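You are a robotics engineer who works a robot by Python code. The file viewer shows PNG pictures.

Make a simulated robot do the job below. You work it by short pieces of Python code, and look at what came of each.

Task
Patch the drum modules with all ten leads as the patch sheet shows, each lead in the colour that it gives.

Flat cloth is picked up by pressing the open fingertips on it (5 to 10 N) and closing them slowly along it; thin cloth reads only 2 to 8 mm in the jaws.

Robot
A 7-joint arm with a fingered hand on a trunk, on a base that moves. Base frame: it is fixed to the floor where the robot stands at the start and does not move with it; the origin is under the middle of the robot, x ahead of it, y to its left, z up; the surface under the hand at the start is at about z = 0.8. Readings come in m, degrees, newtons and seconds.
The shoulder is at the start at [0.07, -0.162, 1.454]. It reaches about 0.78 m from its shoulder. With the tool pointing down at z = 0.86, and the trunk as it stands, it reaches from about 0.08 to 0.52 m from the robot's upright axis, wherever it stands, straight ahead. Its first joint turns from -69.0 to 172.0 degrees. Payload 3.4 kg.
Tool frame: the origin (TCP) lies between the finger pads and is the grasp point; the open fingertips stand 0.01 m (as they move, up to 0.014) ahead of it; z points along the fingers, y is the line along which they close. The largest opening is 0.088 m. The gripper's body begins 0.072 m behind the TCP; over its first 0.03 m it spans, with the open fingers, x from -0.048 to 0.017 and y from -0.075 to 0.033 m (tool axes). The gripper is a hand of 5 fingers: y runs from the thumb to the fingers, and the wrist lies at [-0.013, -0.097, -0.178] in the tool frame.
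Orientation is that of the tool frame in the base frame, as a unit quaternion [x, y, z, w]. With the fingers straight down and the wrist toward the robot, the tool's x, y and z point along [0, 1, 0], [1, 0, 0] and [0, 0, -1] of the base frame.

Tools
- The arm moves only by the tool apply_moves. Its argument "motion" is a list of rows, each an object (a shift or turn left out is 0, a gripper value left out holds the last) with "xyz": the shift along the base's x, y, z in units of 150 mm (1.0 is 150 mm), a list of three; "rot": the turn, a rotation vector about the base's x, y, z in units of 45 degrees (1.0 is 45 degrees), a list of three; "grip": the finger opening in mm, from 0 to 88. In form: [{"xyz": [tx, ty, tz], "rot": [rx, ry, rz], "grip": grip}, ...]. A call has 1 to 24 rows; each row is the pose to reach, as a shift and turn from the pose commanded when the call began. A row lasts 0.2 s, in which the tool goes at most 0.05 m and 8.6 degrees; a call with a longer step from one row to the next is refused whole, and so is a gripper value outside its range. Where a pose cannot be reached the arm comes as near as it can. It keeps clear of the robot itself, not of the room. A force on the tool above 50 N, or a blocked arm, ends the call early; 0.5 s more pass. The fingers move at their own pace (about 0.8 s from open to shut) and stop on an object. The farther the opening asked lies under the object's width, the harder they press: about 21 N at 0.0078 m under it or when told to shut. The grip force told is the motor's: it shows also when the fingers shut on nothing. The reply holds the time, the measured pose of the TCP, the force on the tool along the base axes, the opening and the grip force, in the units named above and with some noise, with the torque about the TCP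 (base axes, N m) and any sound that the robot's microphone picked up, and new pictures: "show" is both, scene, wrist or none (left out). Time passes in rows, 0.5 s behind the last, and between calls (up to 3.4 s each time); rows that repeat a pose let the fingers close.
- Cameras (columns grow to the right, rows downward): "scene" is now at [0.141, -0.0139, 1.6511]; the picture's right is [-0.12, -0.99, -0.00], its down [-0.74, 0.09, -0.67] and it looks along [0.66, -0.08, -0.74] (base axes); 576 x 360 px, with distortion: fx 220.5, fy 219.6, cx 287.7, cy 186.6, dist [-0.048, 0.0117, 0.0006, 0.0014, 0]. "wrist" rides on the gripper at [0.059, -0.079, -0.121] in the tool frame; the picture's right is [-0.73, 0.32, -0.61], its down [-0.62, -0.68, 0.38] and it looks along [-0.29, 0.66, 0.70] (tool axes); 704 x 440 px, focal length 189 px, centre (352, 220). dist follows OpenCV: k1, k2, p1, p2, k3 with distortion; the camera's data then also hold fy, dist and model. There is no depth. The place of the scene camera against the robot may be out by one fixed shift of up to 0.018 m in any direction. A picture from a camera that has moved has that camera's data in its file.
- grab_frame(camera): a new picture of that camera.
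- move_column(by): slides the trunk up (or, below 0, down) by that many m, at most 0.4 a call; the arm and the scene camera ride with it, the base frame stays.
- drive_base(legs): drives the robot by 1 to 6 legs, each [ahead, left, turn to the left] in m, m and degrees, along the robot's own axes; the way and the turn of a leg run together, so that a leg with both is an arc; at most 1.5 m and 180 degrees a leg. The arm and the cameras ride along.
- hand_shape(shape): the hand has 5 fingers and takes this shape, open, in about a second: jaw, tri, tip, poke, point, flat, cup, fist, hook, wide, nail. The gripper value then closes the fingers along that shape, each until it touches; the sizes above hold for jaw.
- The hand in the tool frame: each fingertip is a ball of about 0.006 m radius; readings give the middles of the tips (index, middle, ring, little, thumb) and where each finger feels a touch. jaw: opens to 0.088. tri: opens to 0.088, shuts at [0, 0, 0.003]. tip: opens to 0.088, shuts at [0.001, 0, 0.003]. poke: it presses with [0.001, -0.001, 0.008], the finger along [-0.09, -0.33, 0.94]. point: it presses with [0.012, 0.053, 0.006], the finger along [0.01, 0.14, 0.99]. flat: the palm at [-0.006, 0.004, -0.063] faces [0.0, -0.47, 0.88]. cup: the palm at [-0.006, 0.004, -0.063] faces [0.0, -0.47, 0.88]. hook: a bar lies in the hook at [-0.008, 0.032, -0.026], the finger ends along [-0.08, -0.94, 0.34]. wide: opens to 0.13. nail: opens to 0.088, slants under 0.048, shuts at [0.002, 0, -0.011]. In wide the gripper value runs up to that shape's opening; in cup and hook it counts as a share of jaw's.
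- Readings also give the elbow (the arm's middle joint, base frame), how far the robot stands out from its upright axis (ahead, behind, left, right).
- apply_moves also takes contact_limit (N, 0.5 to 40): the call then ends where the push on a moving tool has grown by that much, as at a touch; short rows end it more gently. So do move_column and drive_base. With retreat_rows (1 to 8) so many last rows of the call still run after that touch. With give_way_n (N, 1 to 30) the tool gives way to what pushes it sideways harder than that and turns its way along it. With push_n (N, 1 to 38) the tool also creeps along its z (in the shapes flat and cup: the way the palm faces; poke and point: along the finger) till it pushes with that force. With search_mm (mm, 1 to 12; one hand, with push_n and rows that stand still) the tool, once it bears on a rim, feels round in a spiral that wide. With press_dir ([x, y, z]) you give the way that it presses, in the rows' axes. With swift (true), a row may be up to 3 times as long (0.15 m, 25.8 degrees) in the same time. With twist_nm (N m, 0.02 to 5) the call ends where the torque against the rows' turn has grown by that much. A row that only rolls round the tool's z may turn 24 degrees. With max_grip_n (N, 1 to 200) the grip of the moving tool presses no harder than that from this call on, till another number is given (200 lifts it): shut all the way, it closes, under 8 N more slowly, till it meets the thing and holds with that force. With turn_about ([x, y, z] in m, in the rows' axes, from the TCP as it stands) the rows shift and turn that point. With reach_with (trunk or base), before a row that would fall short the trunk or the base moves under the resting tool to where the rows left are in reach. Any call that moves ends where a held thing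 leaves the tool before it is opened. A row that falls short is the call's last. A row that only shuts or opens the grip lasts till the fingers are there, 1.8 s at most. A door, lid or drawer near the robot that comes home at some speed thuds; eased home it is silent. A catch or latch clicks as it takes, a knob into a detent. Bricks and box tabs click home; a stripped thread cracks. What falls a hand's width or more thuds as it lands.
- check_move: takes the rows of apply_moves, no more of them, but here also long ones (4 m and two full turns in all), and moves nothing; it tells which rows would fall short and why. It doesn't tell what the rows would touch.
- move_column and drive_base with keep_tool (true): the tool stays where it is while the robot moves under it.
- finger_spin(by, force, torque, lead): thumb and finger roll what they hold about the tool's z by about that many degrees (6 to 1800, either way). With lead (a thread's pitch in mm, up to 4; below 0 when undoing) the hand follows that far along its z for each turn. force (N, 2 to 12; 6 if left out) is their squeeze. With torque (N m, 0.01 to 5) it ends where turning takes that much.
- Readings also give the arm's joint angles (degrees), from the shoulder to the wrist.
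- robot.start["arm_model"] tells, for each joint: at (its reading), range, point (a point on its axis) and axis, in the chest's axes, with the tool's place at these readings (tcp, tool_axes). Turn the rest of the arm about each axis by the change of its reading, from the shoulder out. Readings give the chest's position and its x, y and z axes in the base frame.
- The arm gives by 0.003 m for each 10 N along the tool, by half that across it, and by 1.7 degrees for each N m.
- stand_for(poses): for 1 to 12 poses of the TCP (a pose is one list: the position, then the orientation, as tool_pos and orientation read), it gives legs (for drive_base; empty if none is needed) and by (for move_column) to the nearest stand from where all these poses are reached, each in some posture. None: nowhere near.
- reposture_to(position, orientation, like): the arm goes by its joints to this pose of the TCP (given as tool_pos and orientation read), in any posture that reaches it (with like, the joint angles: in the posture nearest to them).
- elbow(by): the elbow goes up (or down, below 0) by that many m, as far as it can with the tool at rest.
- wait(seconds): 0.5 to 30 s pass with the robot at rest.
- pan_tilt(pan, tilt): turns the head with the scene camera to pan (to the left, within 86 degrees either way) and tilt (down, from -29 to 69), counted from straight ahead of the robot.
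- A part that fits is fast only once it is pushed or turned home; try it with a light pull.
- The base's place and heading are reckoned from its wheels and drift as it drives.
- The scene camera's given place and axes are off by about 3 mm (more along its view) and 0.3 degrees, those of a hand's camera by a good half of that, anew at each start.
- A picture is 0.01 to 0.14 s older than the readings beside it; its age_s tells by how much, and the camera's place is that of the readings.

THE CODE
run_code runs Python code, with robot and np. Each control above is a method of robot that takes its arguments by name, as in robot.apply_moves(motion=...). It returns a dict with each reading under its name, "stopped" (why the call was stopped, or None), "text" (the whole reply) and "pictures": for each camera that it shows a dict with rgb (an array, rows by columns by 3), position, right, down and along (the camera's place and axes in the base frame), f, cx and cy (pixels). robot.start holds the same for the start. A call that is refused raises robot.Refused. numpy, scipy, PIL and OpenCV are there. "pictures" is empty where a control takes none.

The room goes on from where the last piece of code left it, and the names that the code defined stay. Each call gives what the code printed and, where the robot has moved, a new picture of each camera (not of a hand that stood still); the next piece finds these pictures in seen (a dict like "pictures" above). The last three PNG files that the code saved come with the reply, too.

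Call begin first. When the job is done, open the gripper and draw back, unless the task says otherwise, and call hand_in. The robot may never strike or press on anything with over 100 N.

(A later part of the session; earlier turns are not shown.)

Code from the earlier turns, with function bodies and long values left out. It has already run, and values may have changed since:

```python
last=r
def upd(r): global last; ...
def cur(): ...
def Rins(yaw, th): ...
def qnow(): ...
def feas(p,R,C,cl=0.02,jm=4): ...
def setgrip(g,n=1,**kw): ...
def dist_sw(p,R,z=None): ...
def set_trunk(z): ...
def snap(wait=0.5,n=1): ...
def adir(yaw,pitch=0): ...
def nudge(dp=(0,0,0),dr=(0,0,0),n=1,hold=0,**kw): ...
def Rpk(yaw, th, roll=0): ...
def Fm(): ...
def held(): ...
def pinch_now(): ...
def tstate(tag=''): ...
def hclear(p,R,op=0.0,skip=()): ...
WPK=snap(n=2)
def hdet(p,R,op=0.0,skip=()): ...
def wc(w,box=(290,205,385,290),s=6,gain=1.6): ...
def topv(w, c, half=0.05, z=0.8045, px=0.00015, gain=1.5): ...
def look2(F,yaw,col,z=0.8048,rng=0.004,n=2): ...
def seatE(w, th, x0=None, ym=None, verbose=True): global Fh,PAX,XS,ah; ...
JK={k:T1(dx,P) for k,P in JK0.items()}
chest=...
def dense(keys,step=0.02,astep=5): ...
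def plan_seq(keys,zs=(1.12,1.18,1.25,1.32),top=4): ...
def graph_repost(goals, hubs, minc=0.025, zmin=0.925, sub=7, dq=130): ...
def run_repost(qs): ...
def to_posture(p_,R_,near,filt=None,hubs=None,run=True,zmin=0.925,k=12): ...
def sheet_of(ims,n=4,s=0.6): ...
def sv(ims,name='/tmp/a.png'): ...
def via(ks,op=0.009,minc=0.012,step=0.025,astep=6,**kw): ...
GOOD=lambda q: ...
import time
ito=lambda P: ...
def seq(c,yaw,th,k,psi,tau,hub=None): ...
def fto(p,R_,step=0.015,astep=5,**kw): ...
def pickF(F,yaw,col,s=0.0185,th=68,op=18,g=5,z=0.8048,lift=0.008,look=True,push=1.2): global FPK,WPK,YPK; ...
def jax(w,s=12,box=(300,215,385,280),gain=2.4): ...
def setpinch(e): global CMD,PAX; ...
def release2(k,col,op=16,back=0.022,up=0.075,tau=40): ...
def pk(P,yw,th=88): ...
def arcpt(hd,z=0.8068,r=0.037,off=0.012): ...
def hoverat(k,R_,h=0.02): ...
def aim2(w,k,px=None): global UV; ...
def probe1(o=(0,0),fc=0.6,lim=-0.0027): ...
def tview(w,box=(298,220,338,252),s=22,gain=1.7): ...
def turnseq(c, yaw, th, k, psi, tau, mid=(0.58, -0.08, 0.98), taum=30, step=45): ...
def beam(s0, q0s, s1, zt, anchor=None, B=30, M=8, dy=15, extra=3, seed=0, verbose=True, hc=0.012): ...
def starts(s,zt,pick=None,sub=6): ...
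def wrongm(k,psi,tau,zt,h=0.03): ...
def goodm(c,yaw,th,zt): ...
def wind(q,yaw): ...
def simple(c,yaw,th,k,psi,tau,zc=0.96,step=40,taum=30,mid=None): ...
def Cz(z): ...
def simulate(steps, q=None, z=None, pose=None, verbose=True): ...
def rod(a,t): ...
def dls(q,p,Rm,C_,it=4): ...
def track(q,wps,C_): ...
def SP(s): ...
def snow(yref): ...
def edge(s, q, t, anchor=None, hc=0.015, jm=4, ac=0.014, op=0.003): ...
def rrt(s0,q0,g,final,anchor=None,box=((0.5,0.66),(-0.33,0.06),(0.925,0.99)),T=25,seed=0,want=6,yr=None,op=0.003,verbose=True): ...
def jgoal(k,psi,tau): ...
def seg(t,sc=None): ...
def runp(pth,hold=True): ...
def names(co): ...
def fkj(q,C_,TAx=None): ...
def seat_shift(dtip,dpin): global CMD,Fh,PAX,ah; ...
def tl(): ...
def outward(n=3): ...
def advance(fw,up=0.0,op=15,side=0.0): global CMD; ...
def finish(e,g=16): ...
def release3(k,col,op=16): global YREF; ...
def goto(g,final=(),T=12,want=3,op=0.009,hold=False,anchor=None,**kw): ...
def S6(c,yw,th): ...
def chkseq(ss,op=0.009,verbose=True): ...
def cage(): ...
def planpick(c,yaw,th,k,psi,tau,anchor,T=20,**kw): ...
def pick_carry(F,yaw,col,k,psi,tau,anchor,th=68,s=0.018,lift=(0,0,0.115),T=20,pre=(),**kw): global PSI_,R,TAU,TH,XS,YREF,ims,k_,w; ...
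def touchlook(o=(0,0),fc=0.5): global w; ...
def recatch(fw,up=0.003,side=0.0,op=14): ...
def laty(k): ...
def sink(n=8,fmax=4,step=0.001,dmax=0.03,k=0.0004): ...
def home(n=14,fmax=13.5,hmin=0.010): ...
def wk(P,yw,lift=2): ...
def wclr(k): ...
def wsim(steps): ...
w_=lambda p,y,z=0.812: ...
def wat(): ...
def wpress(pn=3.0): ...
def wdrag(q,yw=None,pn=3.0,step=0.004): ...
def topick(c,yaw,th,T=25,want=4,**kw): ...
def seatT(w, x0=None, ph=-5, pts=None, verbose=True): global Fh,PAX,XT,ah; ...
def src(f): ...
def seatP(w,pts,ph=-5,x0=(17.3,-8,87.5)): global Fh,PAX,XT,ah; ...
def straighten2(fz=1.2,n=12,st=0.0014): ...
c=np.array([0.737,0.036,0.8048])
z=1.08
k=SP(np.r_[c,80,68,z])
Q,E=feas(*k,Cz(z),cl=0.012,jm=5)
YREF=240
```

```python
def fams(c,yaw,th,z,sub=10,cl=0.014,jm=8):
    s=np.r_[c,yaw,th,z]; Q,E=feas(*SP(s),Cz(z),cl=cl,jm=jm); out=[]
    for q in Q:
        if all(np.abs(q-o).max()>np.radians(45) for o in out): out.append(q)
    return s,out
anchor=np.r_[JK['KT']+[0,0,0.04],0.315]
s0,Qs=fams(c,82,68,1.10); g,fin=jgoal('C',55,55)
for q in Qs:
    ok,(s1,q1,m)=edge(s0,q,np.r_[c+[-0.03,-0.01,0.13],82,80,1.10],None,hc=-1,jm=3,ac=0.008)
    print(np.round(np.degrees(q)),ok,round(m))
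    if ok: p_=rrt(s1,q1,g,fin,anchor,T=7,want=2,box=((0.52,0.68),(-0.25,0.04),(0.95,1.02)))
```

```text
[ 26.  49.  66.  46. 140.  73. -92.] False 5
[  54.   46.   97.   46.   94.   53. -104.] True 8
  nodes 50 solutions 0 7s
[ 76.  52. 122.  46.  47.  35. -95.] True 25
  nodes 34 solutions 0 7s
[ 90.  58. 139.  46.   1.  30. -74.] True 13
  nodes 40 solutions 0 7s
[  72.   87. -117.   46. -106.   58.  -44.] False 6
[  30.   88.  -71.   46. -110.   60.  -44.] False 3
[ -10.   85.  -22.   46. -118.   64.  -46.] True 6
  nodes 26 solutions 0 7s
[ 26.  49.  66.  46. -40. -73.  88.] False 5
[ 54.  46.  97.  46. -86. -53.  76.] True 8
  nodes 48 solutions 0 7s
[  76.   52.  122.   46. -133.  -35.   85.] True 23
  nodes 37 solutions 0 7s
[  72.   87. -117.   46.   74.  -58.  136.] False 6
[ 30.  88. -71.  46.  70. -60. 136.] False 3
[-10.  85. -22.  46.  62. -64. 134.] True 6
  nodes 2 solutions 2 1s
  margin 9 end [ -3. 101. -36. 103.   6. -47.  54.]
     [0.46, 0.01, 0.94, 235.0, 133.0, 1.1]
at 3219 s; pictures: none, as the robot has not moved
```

```python
def bestfam(keys,zs,filt,sub=3,top=3):
    res=[]
    for z in zs:
        ss=[np.r_[k_s[:5],z] for k_s in keys]; Q,E=feas(*SP(ss[0]),Cz(z),cl=0.02,jm=6)
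        for q0 in [q for q in Q if filt(np.degrees(q))][::sub]:
            s=ss[0]; q=q0; M=99; ok=True
            for t in ss[1:]:
                ok,(s,q,m)=edge(s,q,t,None,hc=-1,jm=2,ac=0.008); M=min(M,m)
                if not ok: break
            if ok: res.append((M,z,q0,q))
    res.sort(key=lambda r:-r[0])
    for r_ in res[:top]: print('  m %.0f z %.2f'%r_[:2],np.round(np.degrees(r_[2])),'->',np.round(np.degrees(r_[3])))
    return res
keys=[np.r_[0.69,0.0,0.95,82,76],np.r_[c+[-0.01,0,0.03],82,68],np.r_[c,82,68],np.r_[c+[-0.03,-0.01,0.13],82,80],np.r_[0.60,0,0.99,150,100],g]+fin
t0=time.time(); res=bestfam(keys,(1.06,1.10,1.13),lambda q:q[5]<0 and q[6]>100); print(time.time()-t0); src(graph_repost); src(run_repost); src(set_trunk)
```

```text
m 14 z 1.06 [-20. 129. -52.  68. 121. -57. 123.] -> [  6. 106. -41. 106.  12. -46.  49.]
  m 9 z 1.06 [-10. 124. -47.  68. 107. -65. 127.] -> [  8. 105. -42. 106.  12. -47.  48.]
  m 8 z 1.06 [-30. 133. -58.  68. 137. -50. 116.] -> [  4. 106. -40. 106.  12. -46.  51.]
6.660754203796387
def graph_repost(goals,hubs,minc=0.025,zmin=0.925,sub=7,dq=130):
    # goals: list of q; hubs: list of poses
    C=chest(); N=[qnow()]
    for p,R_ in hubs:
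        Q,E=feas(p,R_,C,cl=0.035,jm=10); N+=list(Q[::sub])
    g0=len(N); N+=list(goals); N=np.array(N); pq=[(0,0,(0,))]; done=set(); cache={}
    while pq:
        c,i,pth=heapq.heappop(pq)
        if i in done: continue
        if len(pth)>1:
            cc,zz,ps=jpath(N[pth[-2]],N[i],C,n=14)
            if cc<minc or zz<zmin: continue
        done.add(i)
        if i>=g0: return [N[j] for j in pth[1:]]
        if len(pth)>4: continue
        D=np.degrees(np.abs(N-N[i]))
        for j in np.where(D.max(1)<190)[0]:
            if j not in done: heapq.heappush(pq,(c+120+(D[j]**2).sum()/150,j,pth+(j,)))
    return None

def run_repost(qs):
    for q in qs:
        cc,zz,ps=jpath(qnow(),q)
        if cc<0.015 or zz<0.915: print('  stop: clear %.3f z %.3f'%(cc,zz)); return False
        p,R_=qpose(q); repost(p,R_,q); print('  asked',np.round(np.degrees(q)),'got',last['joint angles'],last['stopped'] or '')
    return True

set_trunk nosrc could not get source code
at 3219 s; pictures: none, as the robot has not moved
```

```python
s=snow(YREF); ss=[S6([0.61,-0.05,1.0],215,90)]; ss.append(np.r_[ss[0][:5],1.07])
if chkseq(ss): runp(ss,False)
hubs=[cur()]+[SP(np.r_[0.62,-0.05,1.01,yw,85,1.07]) for yw in (170,125,82)]
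gp=SP(np.r_[0.66,-0.02,1.0,82,76,1.07])
qs=to_posture(*gp,np.array([-20,129,-52,68,121,-57,123]),filt=lambda q:q[5]<0 and q[6]>95,hubs=hubs,run=False,zmin=0.95)
```

```text
[0.61, -0.05, 1.0, 215.0, 90.0, 1.276] m 31 arm 56 hand 53 wall [-25, 116, -67, 81, 75, 36, 56]
    [0.61, -0.05, 1.0, 215.0, 90.0, 1.07] m 5 arm 71 hand 68 wall [-22, 142, -84, 82, 64, 58, 81]
   [0.61, -0.05, 1.0, 215.0, 90.0, 1.28] w 16.8 f 0.0 [-26, 117, -68, 82, 77, 38, 55] 0.070
   [0.61, -0.05, 1.0, 215.0, 90.0, 1.07] w 16.8 f 0.0 [-23, 142, -85, 82, 66, 60, 80] 0.070
[-18. 138. -54.  76. 125. -58. 123.] 0.063 0.979 [ 0.61 -0.05  0.99] [0.68 0.06 1.02]
at 3224 s; pictures: scene, wrist
```

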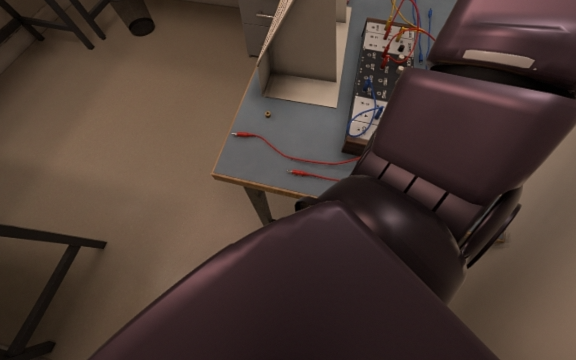

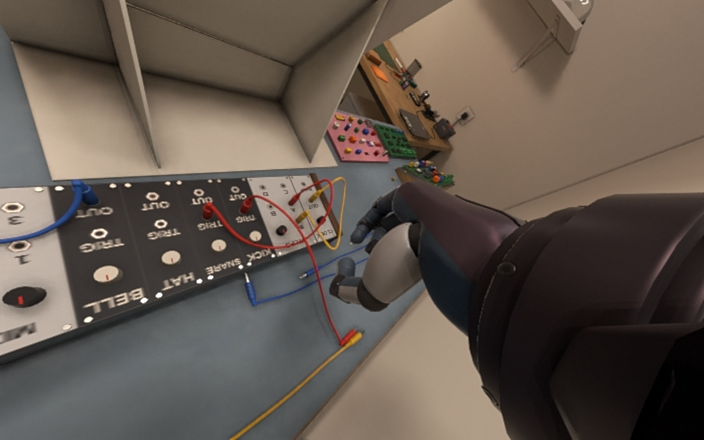

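```python
run_repost(qs); YREF=82; print(snow(YREF))
ss=[S6([0.70,0.01,0.93],82,72),S6([0.722,0.015,0.84],82,68)]
if chkseq(ss): runp(ss,False)
F,yaw,rms,w=look2(np.array([0.737,0.054,0.8048]),90,'r'); sv([IML,topv(w,(0.735,0.035),half=0.04,px=0.00012)])
```

```text
asked [-18. 138. -54.  76. 125. -58. 123.] got [-16.2, 137.6, -53.2, 76.9, 123.0, -59.1, 124.7] 
[ 0.6588 -0.0206  1.0001 81.9949 75.6712  1.0683]
    [0.7, 0.01, 0.93, 82.0, 72.0, 1.068] m 11 arm 51 hand 52 wall [-22, 125, -52, 68, 116, -52, 129]
    [0.722, 0.015, 0.84, 82.0, 68.0, 1.068] m 23 arm 29 hand 30 wall [-35, 115, -46, 65, 109, -41, 142]
   [0.7, 0.01, 0.93, 82.0, 72.0, 1.07] w 16.8 f 0.0 [-22, 126, -53, 69, 118, -51, 129] 0.048
   [0.72, 0.02, 0.84, 82.0, 68.0, 1.07] w 16.8 f 0.0 [-36, 117, -47, 67, 110, -40, 142] 0.030
  plug [0.7376 0.0518 0.8048] yaw 92.4 rms 0.11 | edge [0.6 0. ] 0.8
at 3230 s; pictures: scene, wrist, a.png
```

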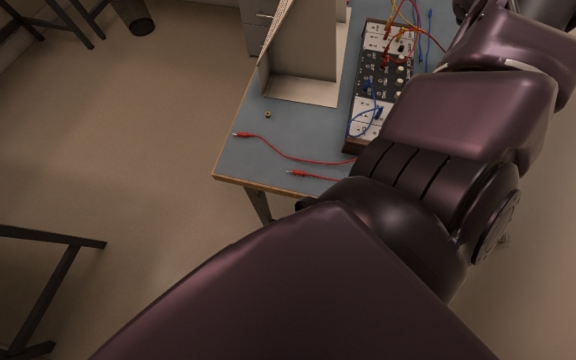

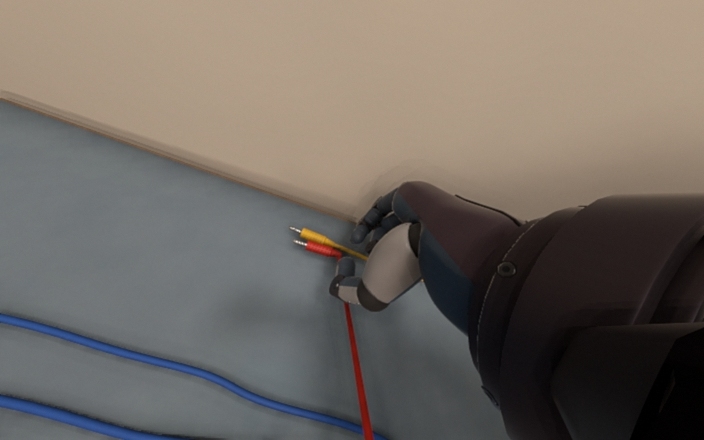

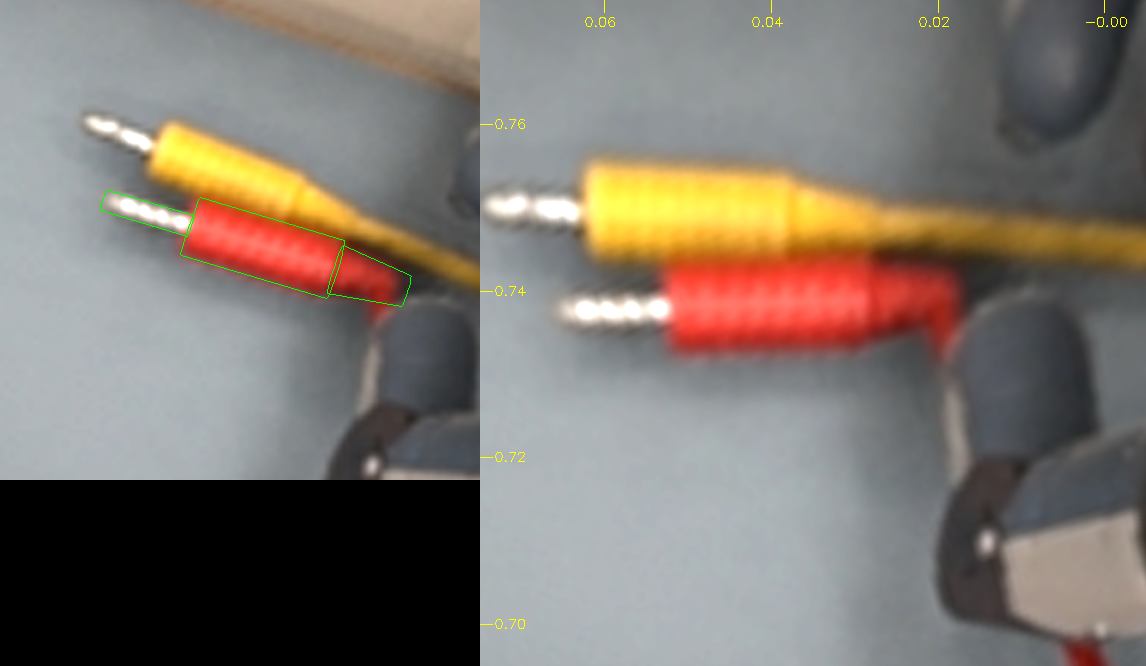

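```python
setgrip(18); R_=Rpk(84,68,0); TI=np.array(last['fingertips'][0]); print(TI,last['fingertips'][4])
def idx(): p,Rr=cur(); return p+Rr.apply(np.array(last['fingertips'][0]))
P0=np.array([0.7445,0.041,0.8048+0.0093]); k0=(P0+[0,0,0.015]-R_.apply(TI),R_); k1=(P0+[0.012,0,-0.008]-R_.apply(TI),R_)
print(hdet(*k1,0.009)['wall'],track(qnow(),dense([cur(),k0,k1]),chest())[:2])
fto(*k0,hold=1); w=snap(n=1); i0=wc(w); nudge([0,0,-0.010],n=2,hold=1); r=nudge([0,0,-0.010],n=6,contact_limit=1.2); print(r['stopped'],np.round(idx(),4),Fm())
w=snap(n=2); sv([i0,wc(w)])
```

```text
[ 0.0025  0.0154 -0.0102] [0.0017, -0.0163, -0.0121]
0.013346349539324294 (np.float64(12.951203515850933), np.float64(0.011790079778896255))
stopped in row 3: the force on the tool changed by as much as was asked; the commanded pose now lies on the row's line, as far along as the tool got [0.7425 0.0402 0.8159] [0.2 0.  0.6]
at 3235 s; pictures: scene, wrist, a.png
```

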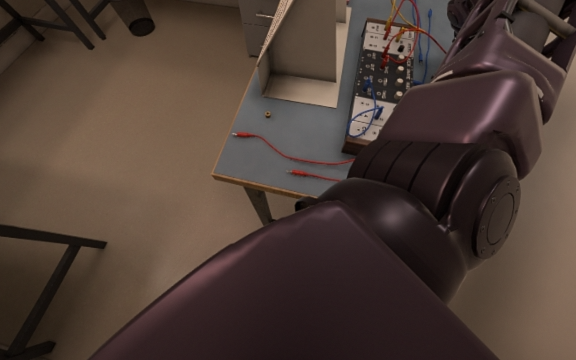

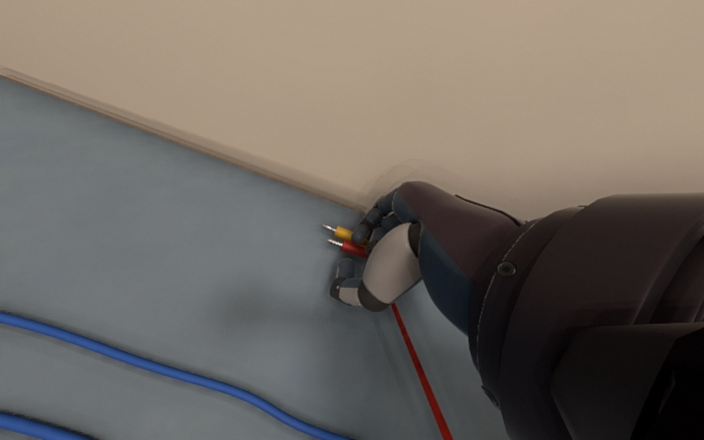

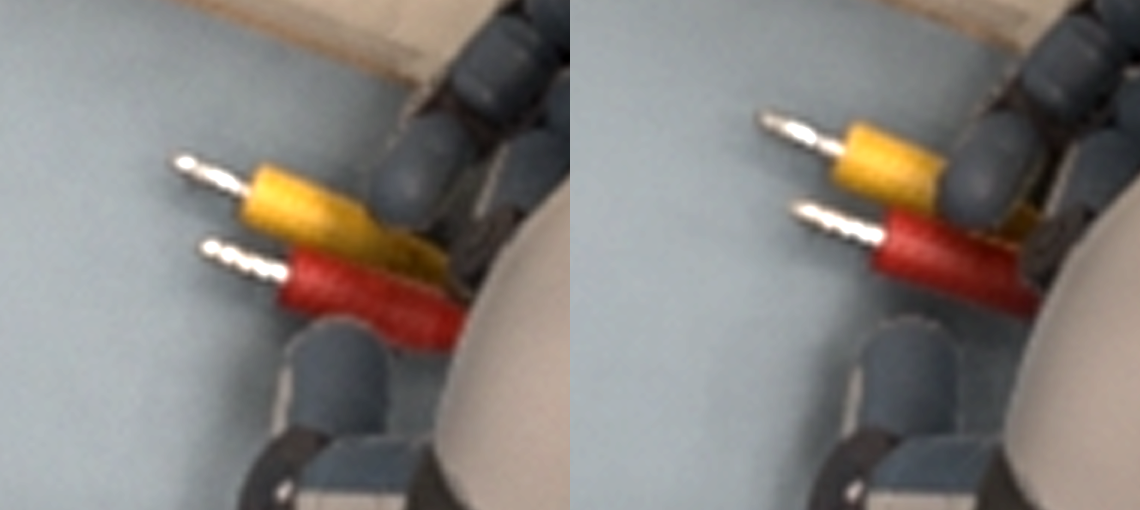

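```python
rows=[{'xyz':[0.0015*i/0.15,0,0]} for i in range(1,9)]; r=upd(robot.apply_moves(motion=rows+[rows[-1]]*2,push_n=1.0,press_dir=[0,0,-1])); print(r['stopped'],np.round(idx(),4),Fm(),last['joint angles'])
w=snap(n=2); sv([wc(w)])
```

```text
None [0.7544 0.0421 0.8156] [-0.08  0.06  1.3 ] [-46.6, 106.8, -29.4, 50.2, 107.2, -43.7, 133.5]
at 3238 s; pictures: scene, wrist, a.png
```

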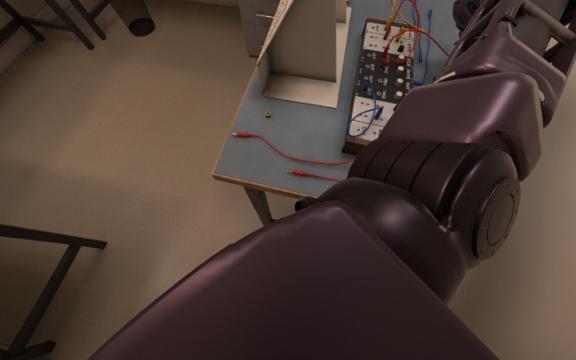

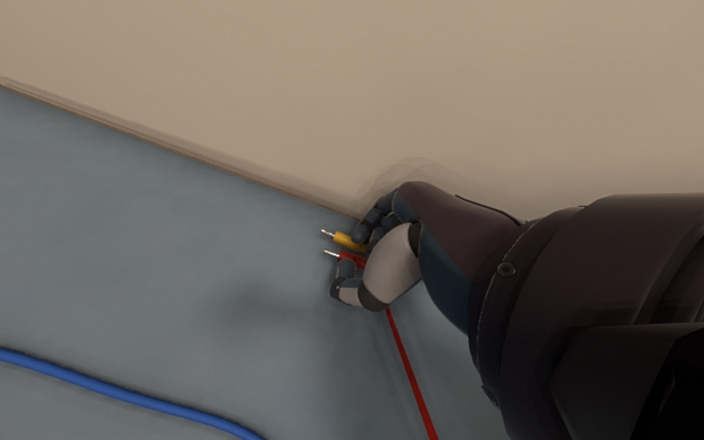

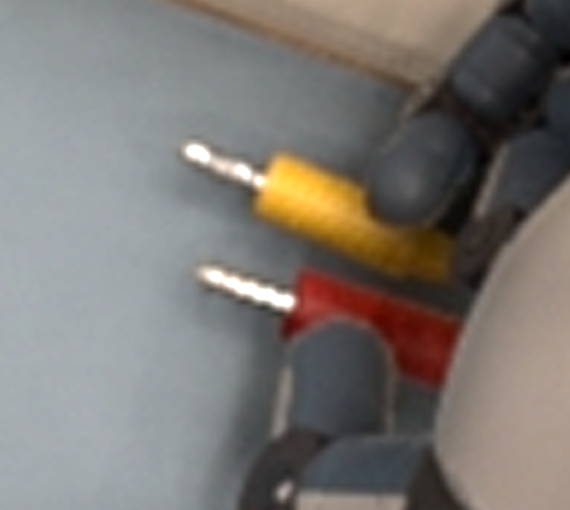

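```python
nudge([0,0,0.005],n=2); nudge([0.7455-idx()[0],0,0],n=2,hold=2); r=nudge([0,0,-0.013],n=8,contact_limit=1.2); print(np.round(idx(),4),Fm()); w=snap(n=1); i0=wc(w)
nudge([0,0,0.0006],hold=1); r=nudge([0.006,0,0],n=5,contact_limit=2.5); print(r['stopped'],np.round(idx(),4),Fm())
r=nudge([0,0,-0.008],n=6,contact_limit=1.2); print(np.round(idx(),4),Fm()); nudge([0,0,0.001],hold=1); r=nudge([0.006,0,0],n=5,contact_limit=2.5); print(r['stopped'],np.round(idx(),4),Fm())
w=snap(n=2); sv([i0,wc(w)])
```

```text
[0.7456 0.0415 0.8134] [ 0.2  0.  -0.4]
None [0.751  0.042  0.8135] [-0.5  0.6  1.7]
[0.7506 0.0425 0.8135] [0.  0.  2.3]
None [0.7576 0.0419 0.8151] [-0.7  0.7  1.3]
at 3247 s; pictures: scene, wrist, a.png
```

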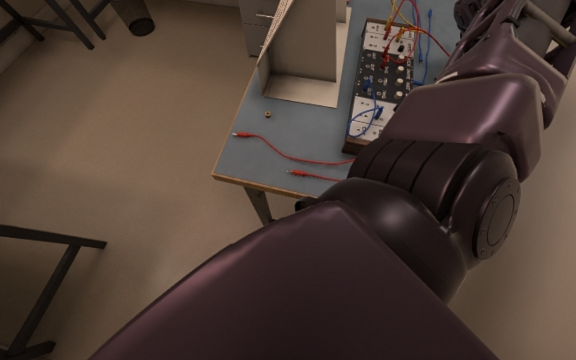

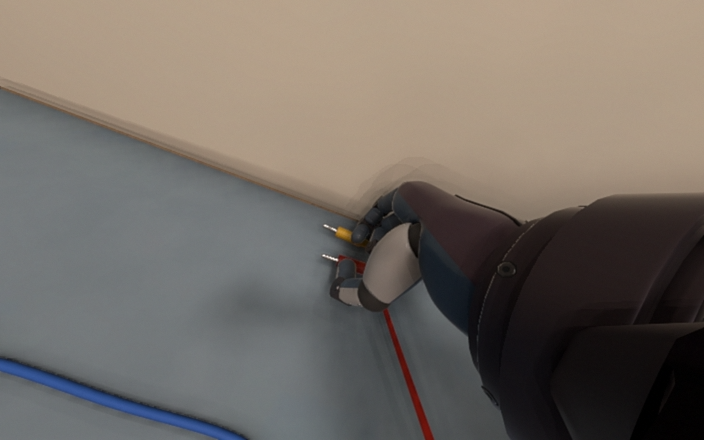

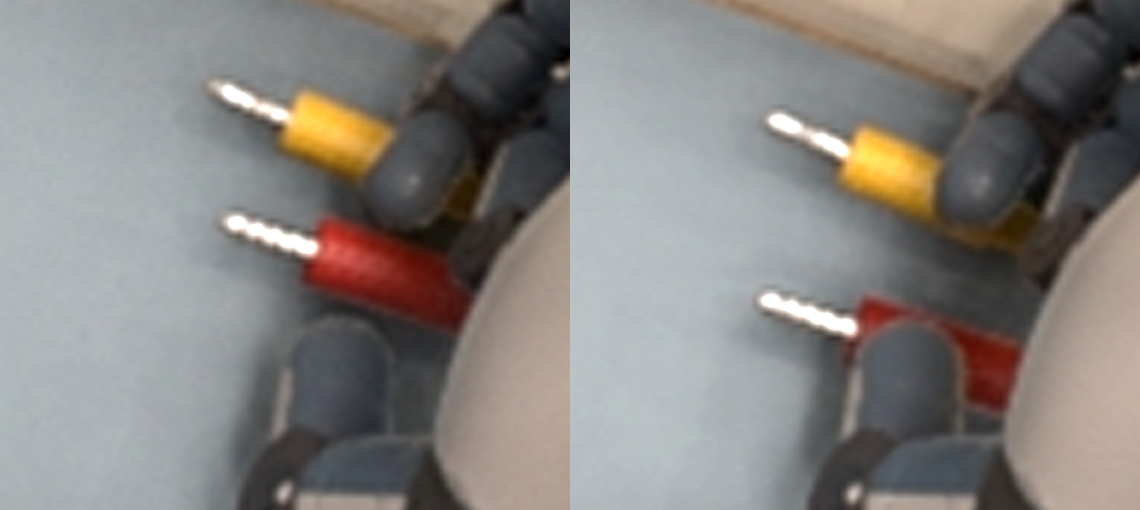

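```python
nudge([0,0,0.005],n=2); nudge([0.7495-idx()[0],0,0],n=2,hold=2); r=nudge([0,0,-0.016],n=10,contact_limit=1.2); print(np.round(idx(),4),Fm())
nudge([0,0,0.001],hold=1); r=nudge([0.008,0,0],n=6,contact_limit=2.5); print(r['stopped'],np.round(idx(),4),Fm())
nudge([-0.003,0,0.004],n=2); nudge([-0.004,-0.012,0.016],n=3,hold=1)
F,yaw,rms,w=look2(F,yaw,'r'); sv([IML,topv(w,(0.74,0.035),half=0.04,px=0.00012)])
```

```text
[0.7487 0.042  0.8144] [1.3 0.7 0.8]
None [0.7576 0.0419 0.8162] [-0.1  0.1  1.2]
  plug [0.7364 0.0514 0.8048] yaw 90.0 rms 0.20 | edge [-0.2 -0.1] 1.8
at 3257 s; pictures: scene, wrist, a.png
```

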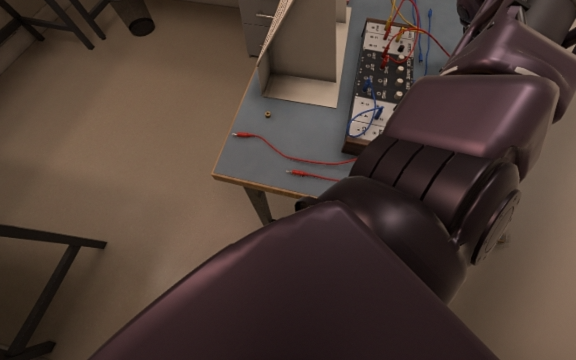

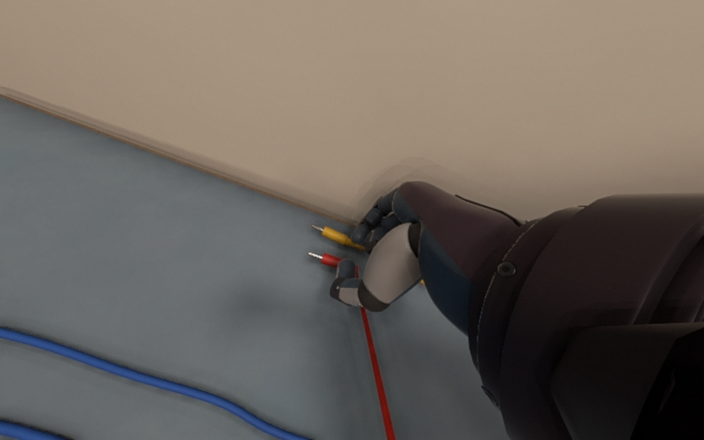

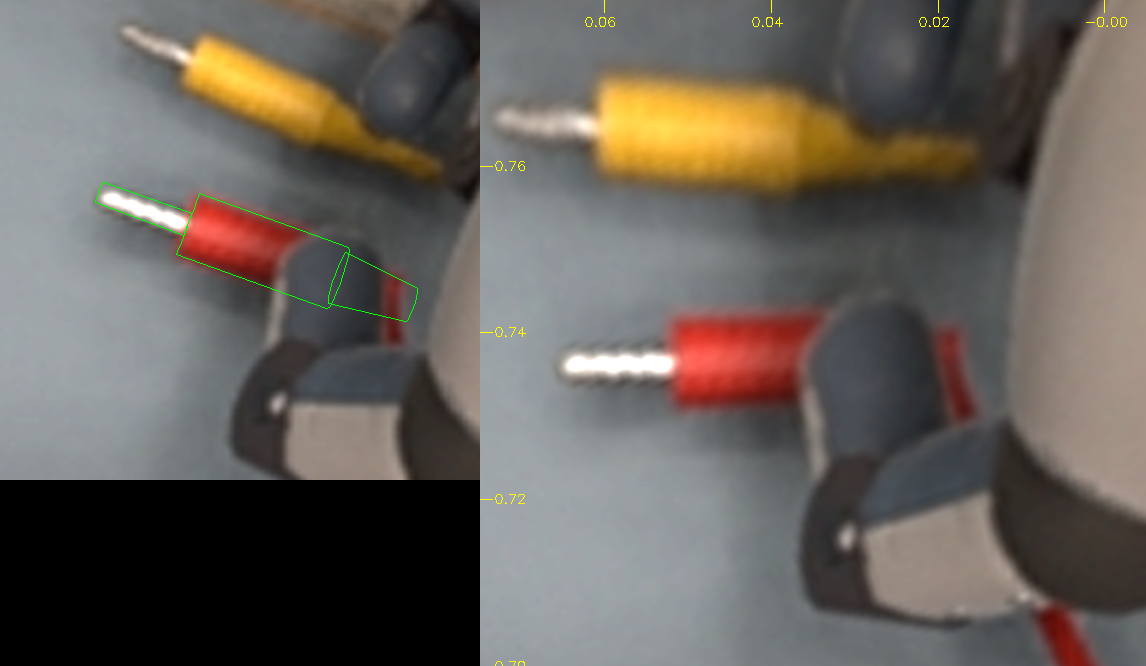

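```python
s_=0.0185; cp=F-adir(yaw)*s_+[-0.0005,0,0]; yh=86; k1=SP(np.r_[cp,yh,68,0]); print(hdet(*k1,0.008)['wall'])
TH=68; k_='C'; PSI_,TAU=55,55; R=Rins(PSI_,TAU); YREF=yh
ok=pickF(cp+adir(yh)*s_,yh,'r',s=s_,op=16,look=False); print(ok,tl())
XS=(20,-9.5,-5); w=snap(n=2); im=seatE(w,68); sv([wc(WPK),im])
```

```text
0.016044811859394832
  down 3.0  shut 1.3 w 5.8 f 4.4 Fz 0.4 sep 18.1 I[  3.5   7.6 -10.7] T[  1.8 -10.4 -11.9] t0[-3.7 -3.8  4.8] t4[-1.   4.6  5.1]
  lift w 5.8 f 4.9 Fz -0.1 sep 18.1 I[  3.5   7.6 -10.7] T[  1.8 -10.4 -11.9] t0[-2.7 -3.8  4.6] t4[-0.5  4.4  4.8]
True [[-0.0027 -0.0038  0.0046]
 [-0.0005  0.0044  0.0048]]
  seat front [18.9 -2.2  0.3] z -6.4 phi -2.6 ym -1.4 tip [31.9 -2.8  5.5] n 41 rms 0.72
at 3265 s; pictures: scene, wrist, a.png
```

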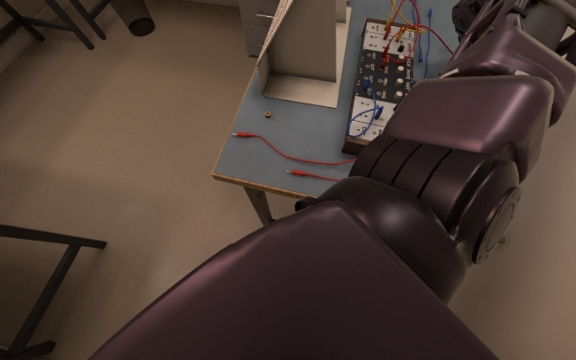

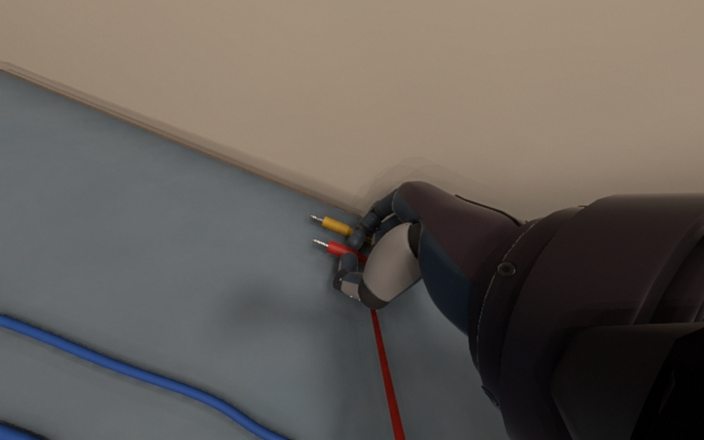

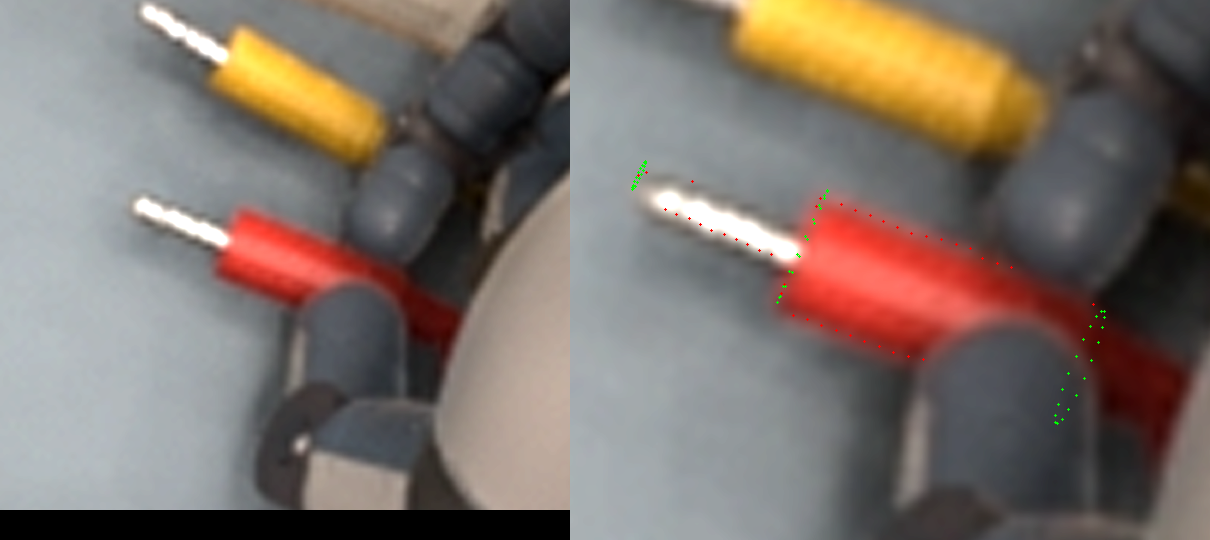

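```python
def repinch(op=13,push=2.2,g=5,lift=0.008):
    r=nudge([0,0,-lift-0.004],n=6,contact_limit=1.5); setgrip(op,n=3); upd(robot.apply_moves(motion=[{}]*6,push_n=push,press_dir=[0,0,-1])); z0=pinch_now()[2]
    upd(robot.apply_moves(motion=[{'grip':0}]*5,push_n=push,press_dir=[0,0,-1],max_grip_n=g)); tstate('  z %.4f shut z %.4f'%(z0,pinch_now()[2])); nudge([0,0,lift],n=3,hold=2); tstate('  lift'); return held()
print(pinch_now()); repinch(); XS=(20,-9,-3); w=snap(n=2); im=seatE(w,68); sv([wc(w),im])
```

```text
[0.7324 0.0335 0.817 ]
  z 0.8053 shut z 0.8050 w 6.5 f 2.5 Fz 1.7 sep 17.7 I[  3.    7.4 -10.6] T[  1.  -10.1 -12.2] t0[-2.1 -1.5  1.6] t4[0.  4.7 2. ]
  lift w 5.6 f 3.4 Fz -0.3 sep 18.5 I[ 2.8  8.1 -9.5] T[  1.  -10.1 -12.2] t0[-0.4 -3.9 -0.2] t4[1.4 4.  2.2]
  seat front [20.7 -1.1 -0.8] z -8.1 phi -0.3 ym -1.0 tip [33.6 -1.2  4.5] n 42 rms 0.91
at 3273 s; pictures: scene, wrist, a.png
```

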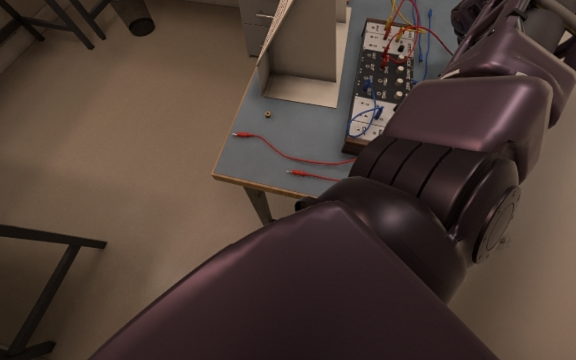

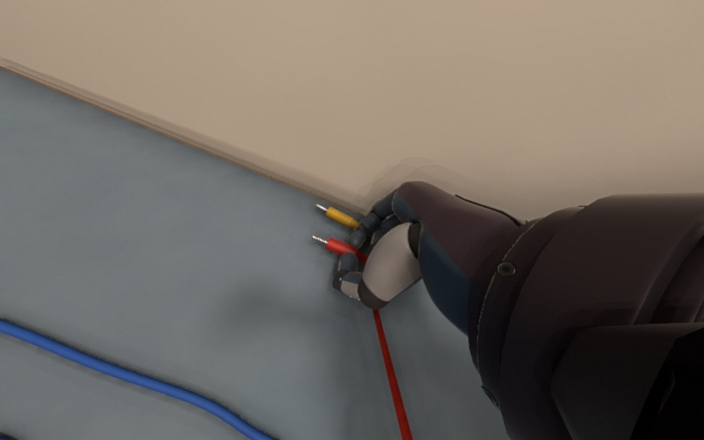

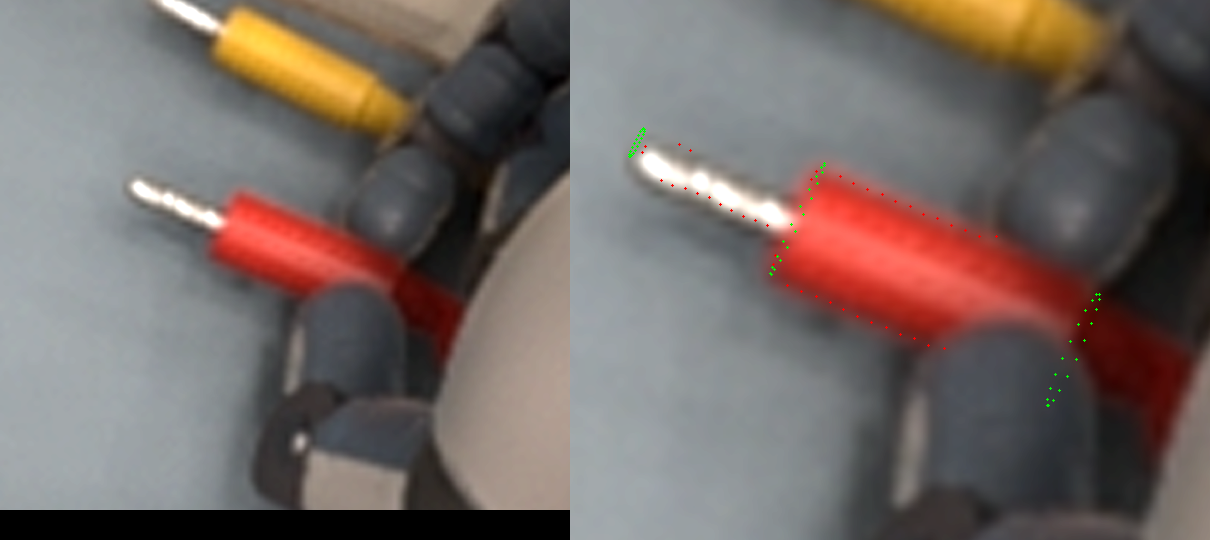

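```python
upd(robot.apply_moves(motion=[{'grip':0}]*5,max_grip_n=6)); tstate(); print(tl())
w=snap(n=2); im=seatE(w,68); s=snow(YREF); print(s)
g,fin=jgoal('C',55,55)
ss=[np.r_[0.715,0.025,0.87,86,72,s[5]],np.r_[0.69,0.015,0.94,90,80,s[5]],np.r_[0.64,0.0,0.985,125,92,s[5]],np.r_[0.58,0,0.995,165,104,s[5]],np.r_[0.50,0.0,0.985,205,120,s[5]],np.r_[g[:2],0.95,g[3:],s[5]]]+[np.r_[f,s[5]] for f in fin]
print(chkseq(ss,op=0.003)); sv([im])
```

```text
w 5.6 f 3.3 Fz -0.3 sep 18.5 I[ 2.8  8.1 -9.5] T[  1.  -10.1 -12.2] t0[-0.5 -4.  -0.8] t4[1.1 4.3 2.6]
[[-0.0005 -0.004  -0.0008]
 [ 0.0011  0.0043  0.0026]]
  seat front [20.7 -1.1 -0.8] z -8.2 phi -0.4 ym -1.0 tip [33.7 -1.3  4.4] n 43 rms 0.92
[ 0.734   0.0333  0.8114 85.6592 67.9755  1.0696]
    [0.715, 0.025, 0.87, 86.0, 72.0, 1.07] m 28 arm 18 hand 24 wall [-27, 116, -46, 62, 110, -47, 129]
    [0.69, 0.015, 0.94, 90.0, 80.0, 1.07] m 22 arm 37 hand 43 wall [-19, 122, -47, 62, 116, -59, 114]
    [0.64, 0.0, 0.985, 125.0, 92.0, 1.07] m 17 arm 62 hand 71 wall [-6, 130, -48, 75, 109, -54, 85]
    [0.58, 0.0, 0.995, 165.0, 104.0, 1.07] m 16 arm 60 hand 68 sheet [1, 131, -42, 85, 97, -48, 57]
    [0.5, 0.0, 0.985, 205.0, 120.0, 1.07] m 16 arm 21 hand 30 sheet [0, 130, -35, 97, 76, -38, 42]
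    [0.461, 0.008, 0.95, 235.0, 133.0, 1.07] m 18 arm 23 hand 24 sheet [5, 121, -38, 103, 43, -28, 39]
    [0.461, 0.008, 0.9, 235.0, 145.0, 1.07] m 29 arm 21 hand 20 sheet [10, 108, -42, 107, 17, -46, 45]
    [0.461, 0.008, 0.865, 235.0, 145.0, 1.07] m 34 arm 21 hand 10 case [9, 103, -44, 105, 11, -47, 47]
True
at 3275 s; pictures: scene, wrist, a.png
```

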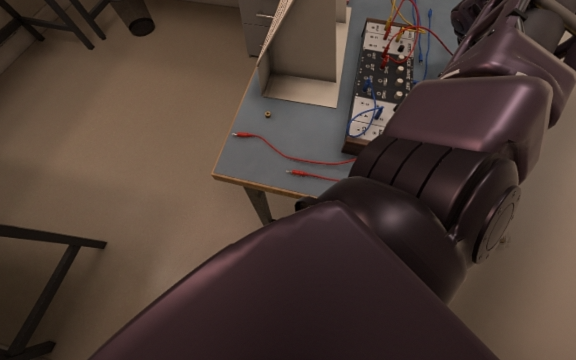

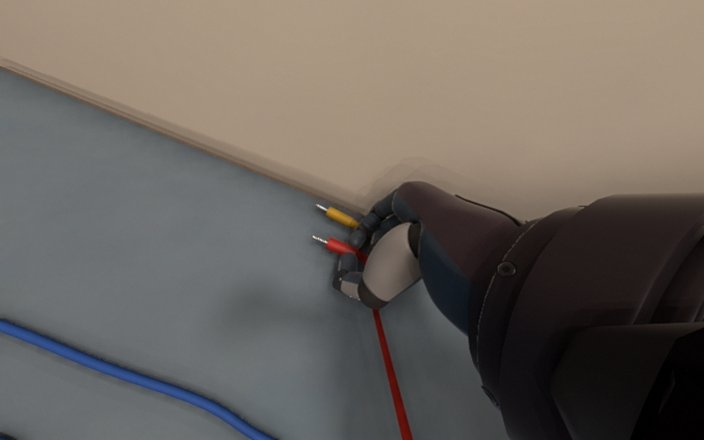

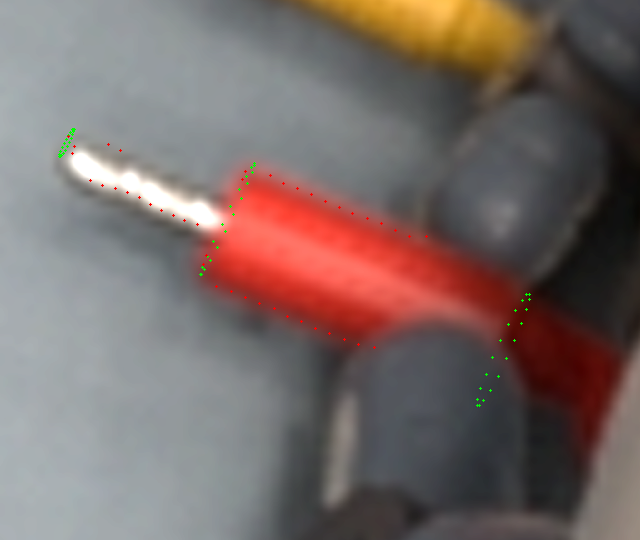

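```python
r=nudge([0,0,-0.012],n=8,contact_limit=1.2); print(pinch_now(),Fm()); setgrip(11,n=3); upd(robot.apply_moves(motion=[{}]*4,push_n=1.5,press_dir=[0,0,-1])); print(pinch_now(),Fm())
upd(robot.apply_moves(motion=[{'grip':0}]*6,max_grip_n=5)); tstate('shut'); nudge([0,0,0.008],n=3,hold=2); tstate('lift')
w=snap(n=2); im=seatE(w,68); sv([im])
```

```text
[0.7333 0.033  0.8059] [ 0.  -0.2 -0.2]
[0.7333 0.0325 0.8056] [0.04 0.16 1.2 ]
shut w 7.1 f 5.4 Fz 2.4 sep 17.9 I[  2.9   8.9 -11.1] T[  1.8  -8.9 -12.1] t0[-2.  -3.6  2.3] t4[0.4 4.  1. ]
lift w 7.2 f 2.9 Fz 0.4 sep 18.3 I[  2.9   8.9 -11.1] T[  1.3  -9.3 -11.3] t0[-0.6 -4.   1.3] t4[0.3 4.9 0.3]
  seat front [21.2 -1.4 -0.6] z -8.1 phi -3.3 ym -0.2 tip [34.2 -2.2  4.7] n 44 rms 0.74
at 3282 s; pictures: scene, wrist, a.png
```

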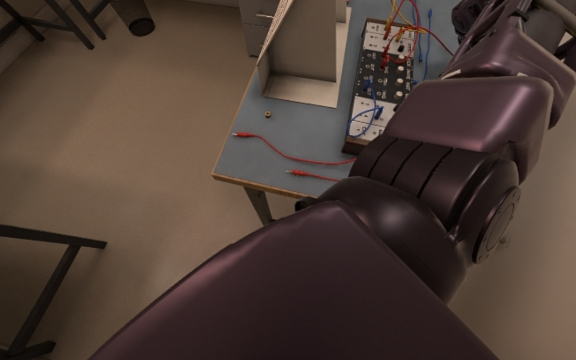

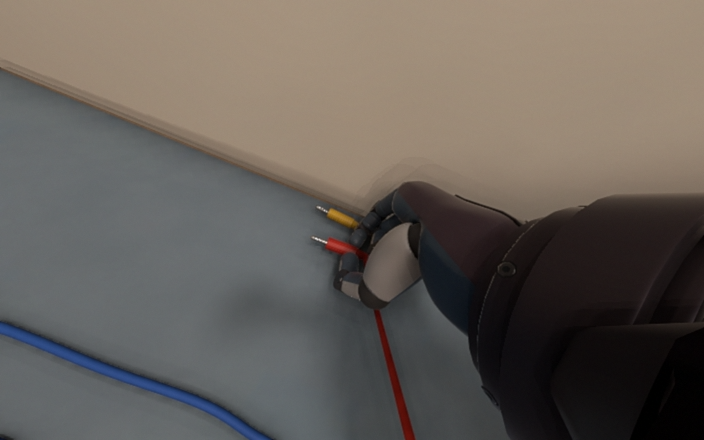

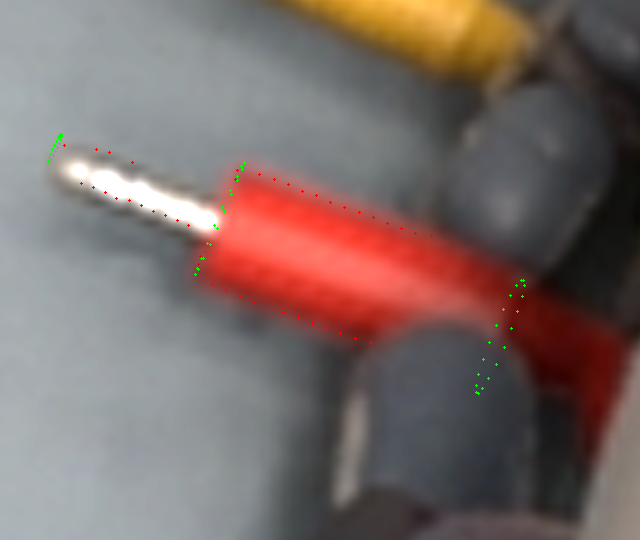

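```python
upd(robot.apply_moves(motion=[{'grip':0}]*5,max_grip_n=6.5)); tstate()
if last['grasp_force']<4.2: upd(robot.apply_moves(motion=[{'grip':0}]*5,max_grip_n=9)); tstate()
w=snap(n=2); im=seatE(w,68); sv([im]); print(last['text'][:900])
```

```text
w 7.3 f 3.1 Fz 0.1 sep 18.3 I[  2.9   8.9 -11.1] T[  1.3  -9.3 -11.3] t0[-0.5 -3.8  0.8] t4[1.2 4.  0.9]
 w 5.8 f 3.7 Fz -0.4 sep 18.9 I[  3.1   7.8 -10.1] T[  3.6 -11.  -11.4] t0[-1.  -3.7  0.6] t4[-1.6  5.3  0.9]
  seat front [22.7 -3.5 -3.1] z -11.2 phi -4.9 ym -1.6 tip [35.6 -4.6  2.2] n 43 rms 0.88
clock: 3284.6
tool_pos: [0.7379, 0.0363, 0.8032]
orientation: [0.719, 0.668, 0.138, -0.131]
force: [0.4, 0.4, 0.5]
mean force: [0.0, -0.21, -0.14]
wrist_torque: [0.04, 0.01, 0.01]
grip_width: 0.0058
grasp_force: 4.3
shape: nail
fingertips: [[0.0031, 0.0078, -0.0101], [-0.0069, -0.0016, -0.0458], [-0.0212, -0.0056, -0.0519], [-0.0304, -0.0056, -0.0573], [0.0036, -0.011, -0.0114]]
touch: [[0.0025, 0.0043, -0.009], -, -, -, [0.0022, -0.0054, -0.0101]]
joint angles: [-38.4, 107.7, -36.9, 56.6, 102.4, -41.4, 137.5]
elbow: [0.59, -0.2464, 1.1173]
trunk travel left (down, up): [-0.556, 0.384]
robot x, y, heading: [0.44, -0.704, 144.9]
stands out: [0.28, 0.261, 0.261, 0.799]
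chest position: [0.4414, -0.7023, 1.0696]
chest axes: [[-0.8202, 0.572, 0.0001], [-0.572, -0.8202, 0.003], [0.0018, 0.0024, 1.0]]
head pan, tilt: [-40.9, 68.7]
at 3285 s; pictures: scene, wrist, a.png
```

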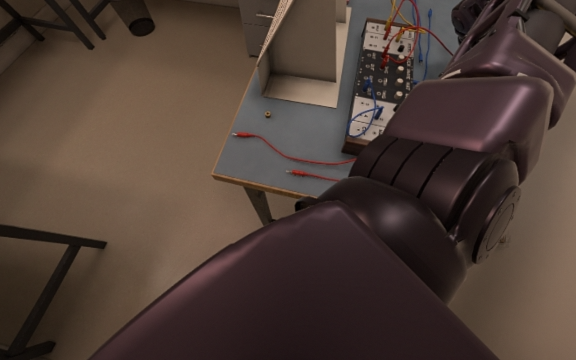

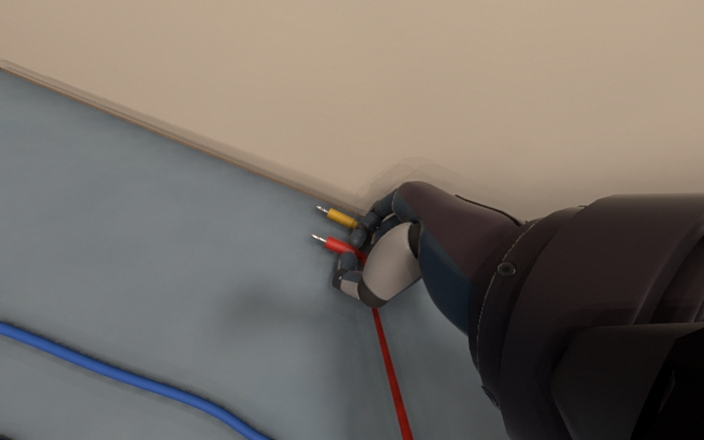

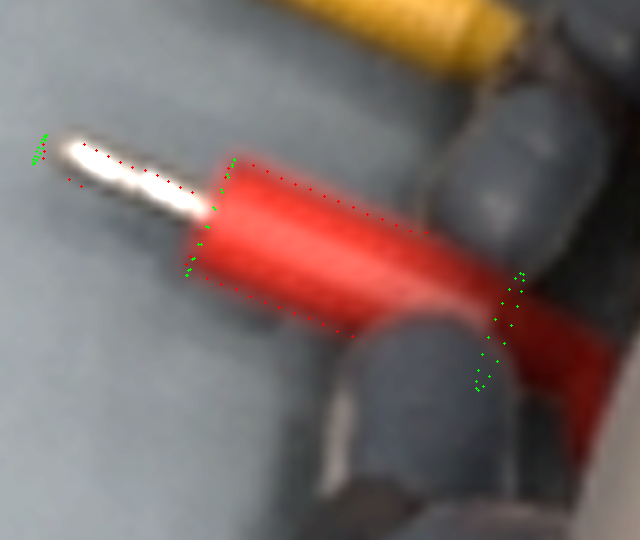

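```python
ims=[]; ok=runp(ss[:6]); sheet_of(ims,n=3); tstate()
```

```text
[0.72, 0.02, 0.87, 86.0, 72.0, 1.07] w 5.8 f 4.2 [-26, 116, -47, 64, 108, -47, 131] 0.035
   [0.69, 0.02, 0.94, 90.0, 80.0, 1.07] w 5.8 f 4.1 [-18, 123, -48, 64, 115, -58, 115] 0.058
   [0.64, 0.0, 0.98, 125.0, 92.0, 1.07] w 5.8 f 4.1 [-6, 130, -48, 76, 109, -54, 85] 0.102
   [0.58, 0.0, 1.0, 165.0, 104.0, 1.07] w 5.8 f 3.8 [-1, 132, -43, 86, 99, -45, 57] 0.058
   [0.5, 0.0, 0.98, 205.0, 120.0, 1.07] w 5.7 f 4.0 [-2, 133, -36, 97, 77, -34, 43] 0.023
   [0.46, 0.01, 0.95, 235.0, 133.0, 1.07] w 5.7 f 3.7 [4, 123, -38, 104, 41, -27, 42] 0.026
 w 5.7 f 4.2 Fz -0.0 sep 18.4 I[  3.2   7.4 -11.6] T[  3.6 -11.  -11.4] t0[ 0.7 -3.6  2. ] t4[-1.9  5.9  1. ]
at 3299 s; pictures: scene, wrist, o.png
```

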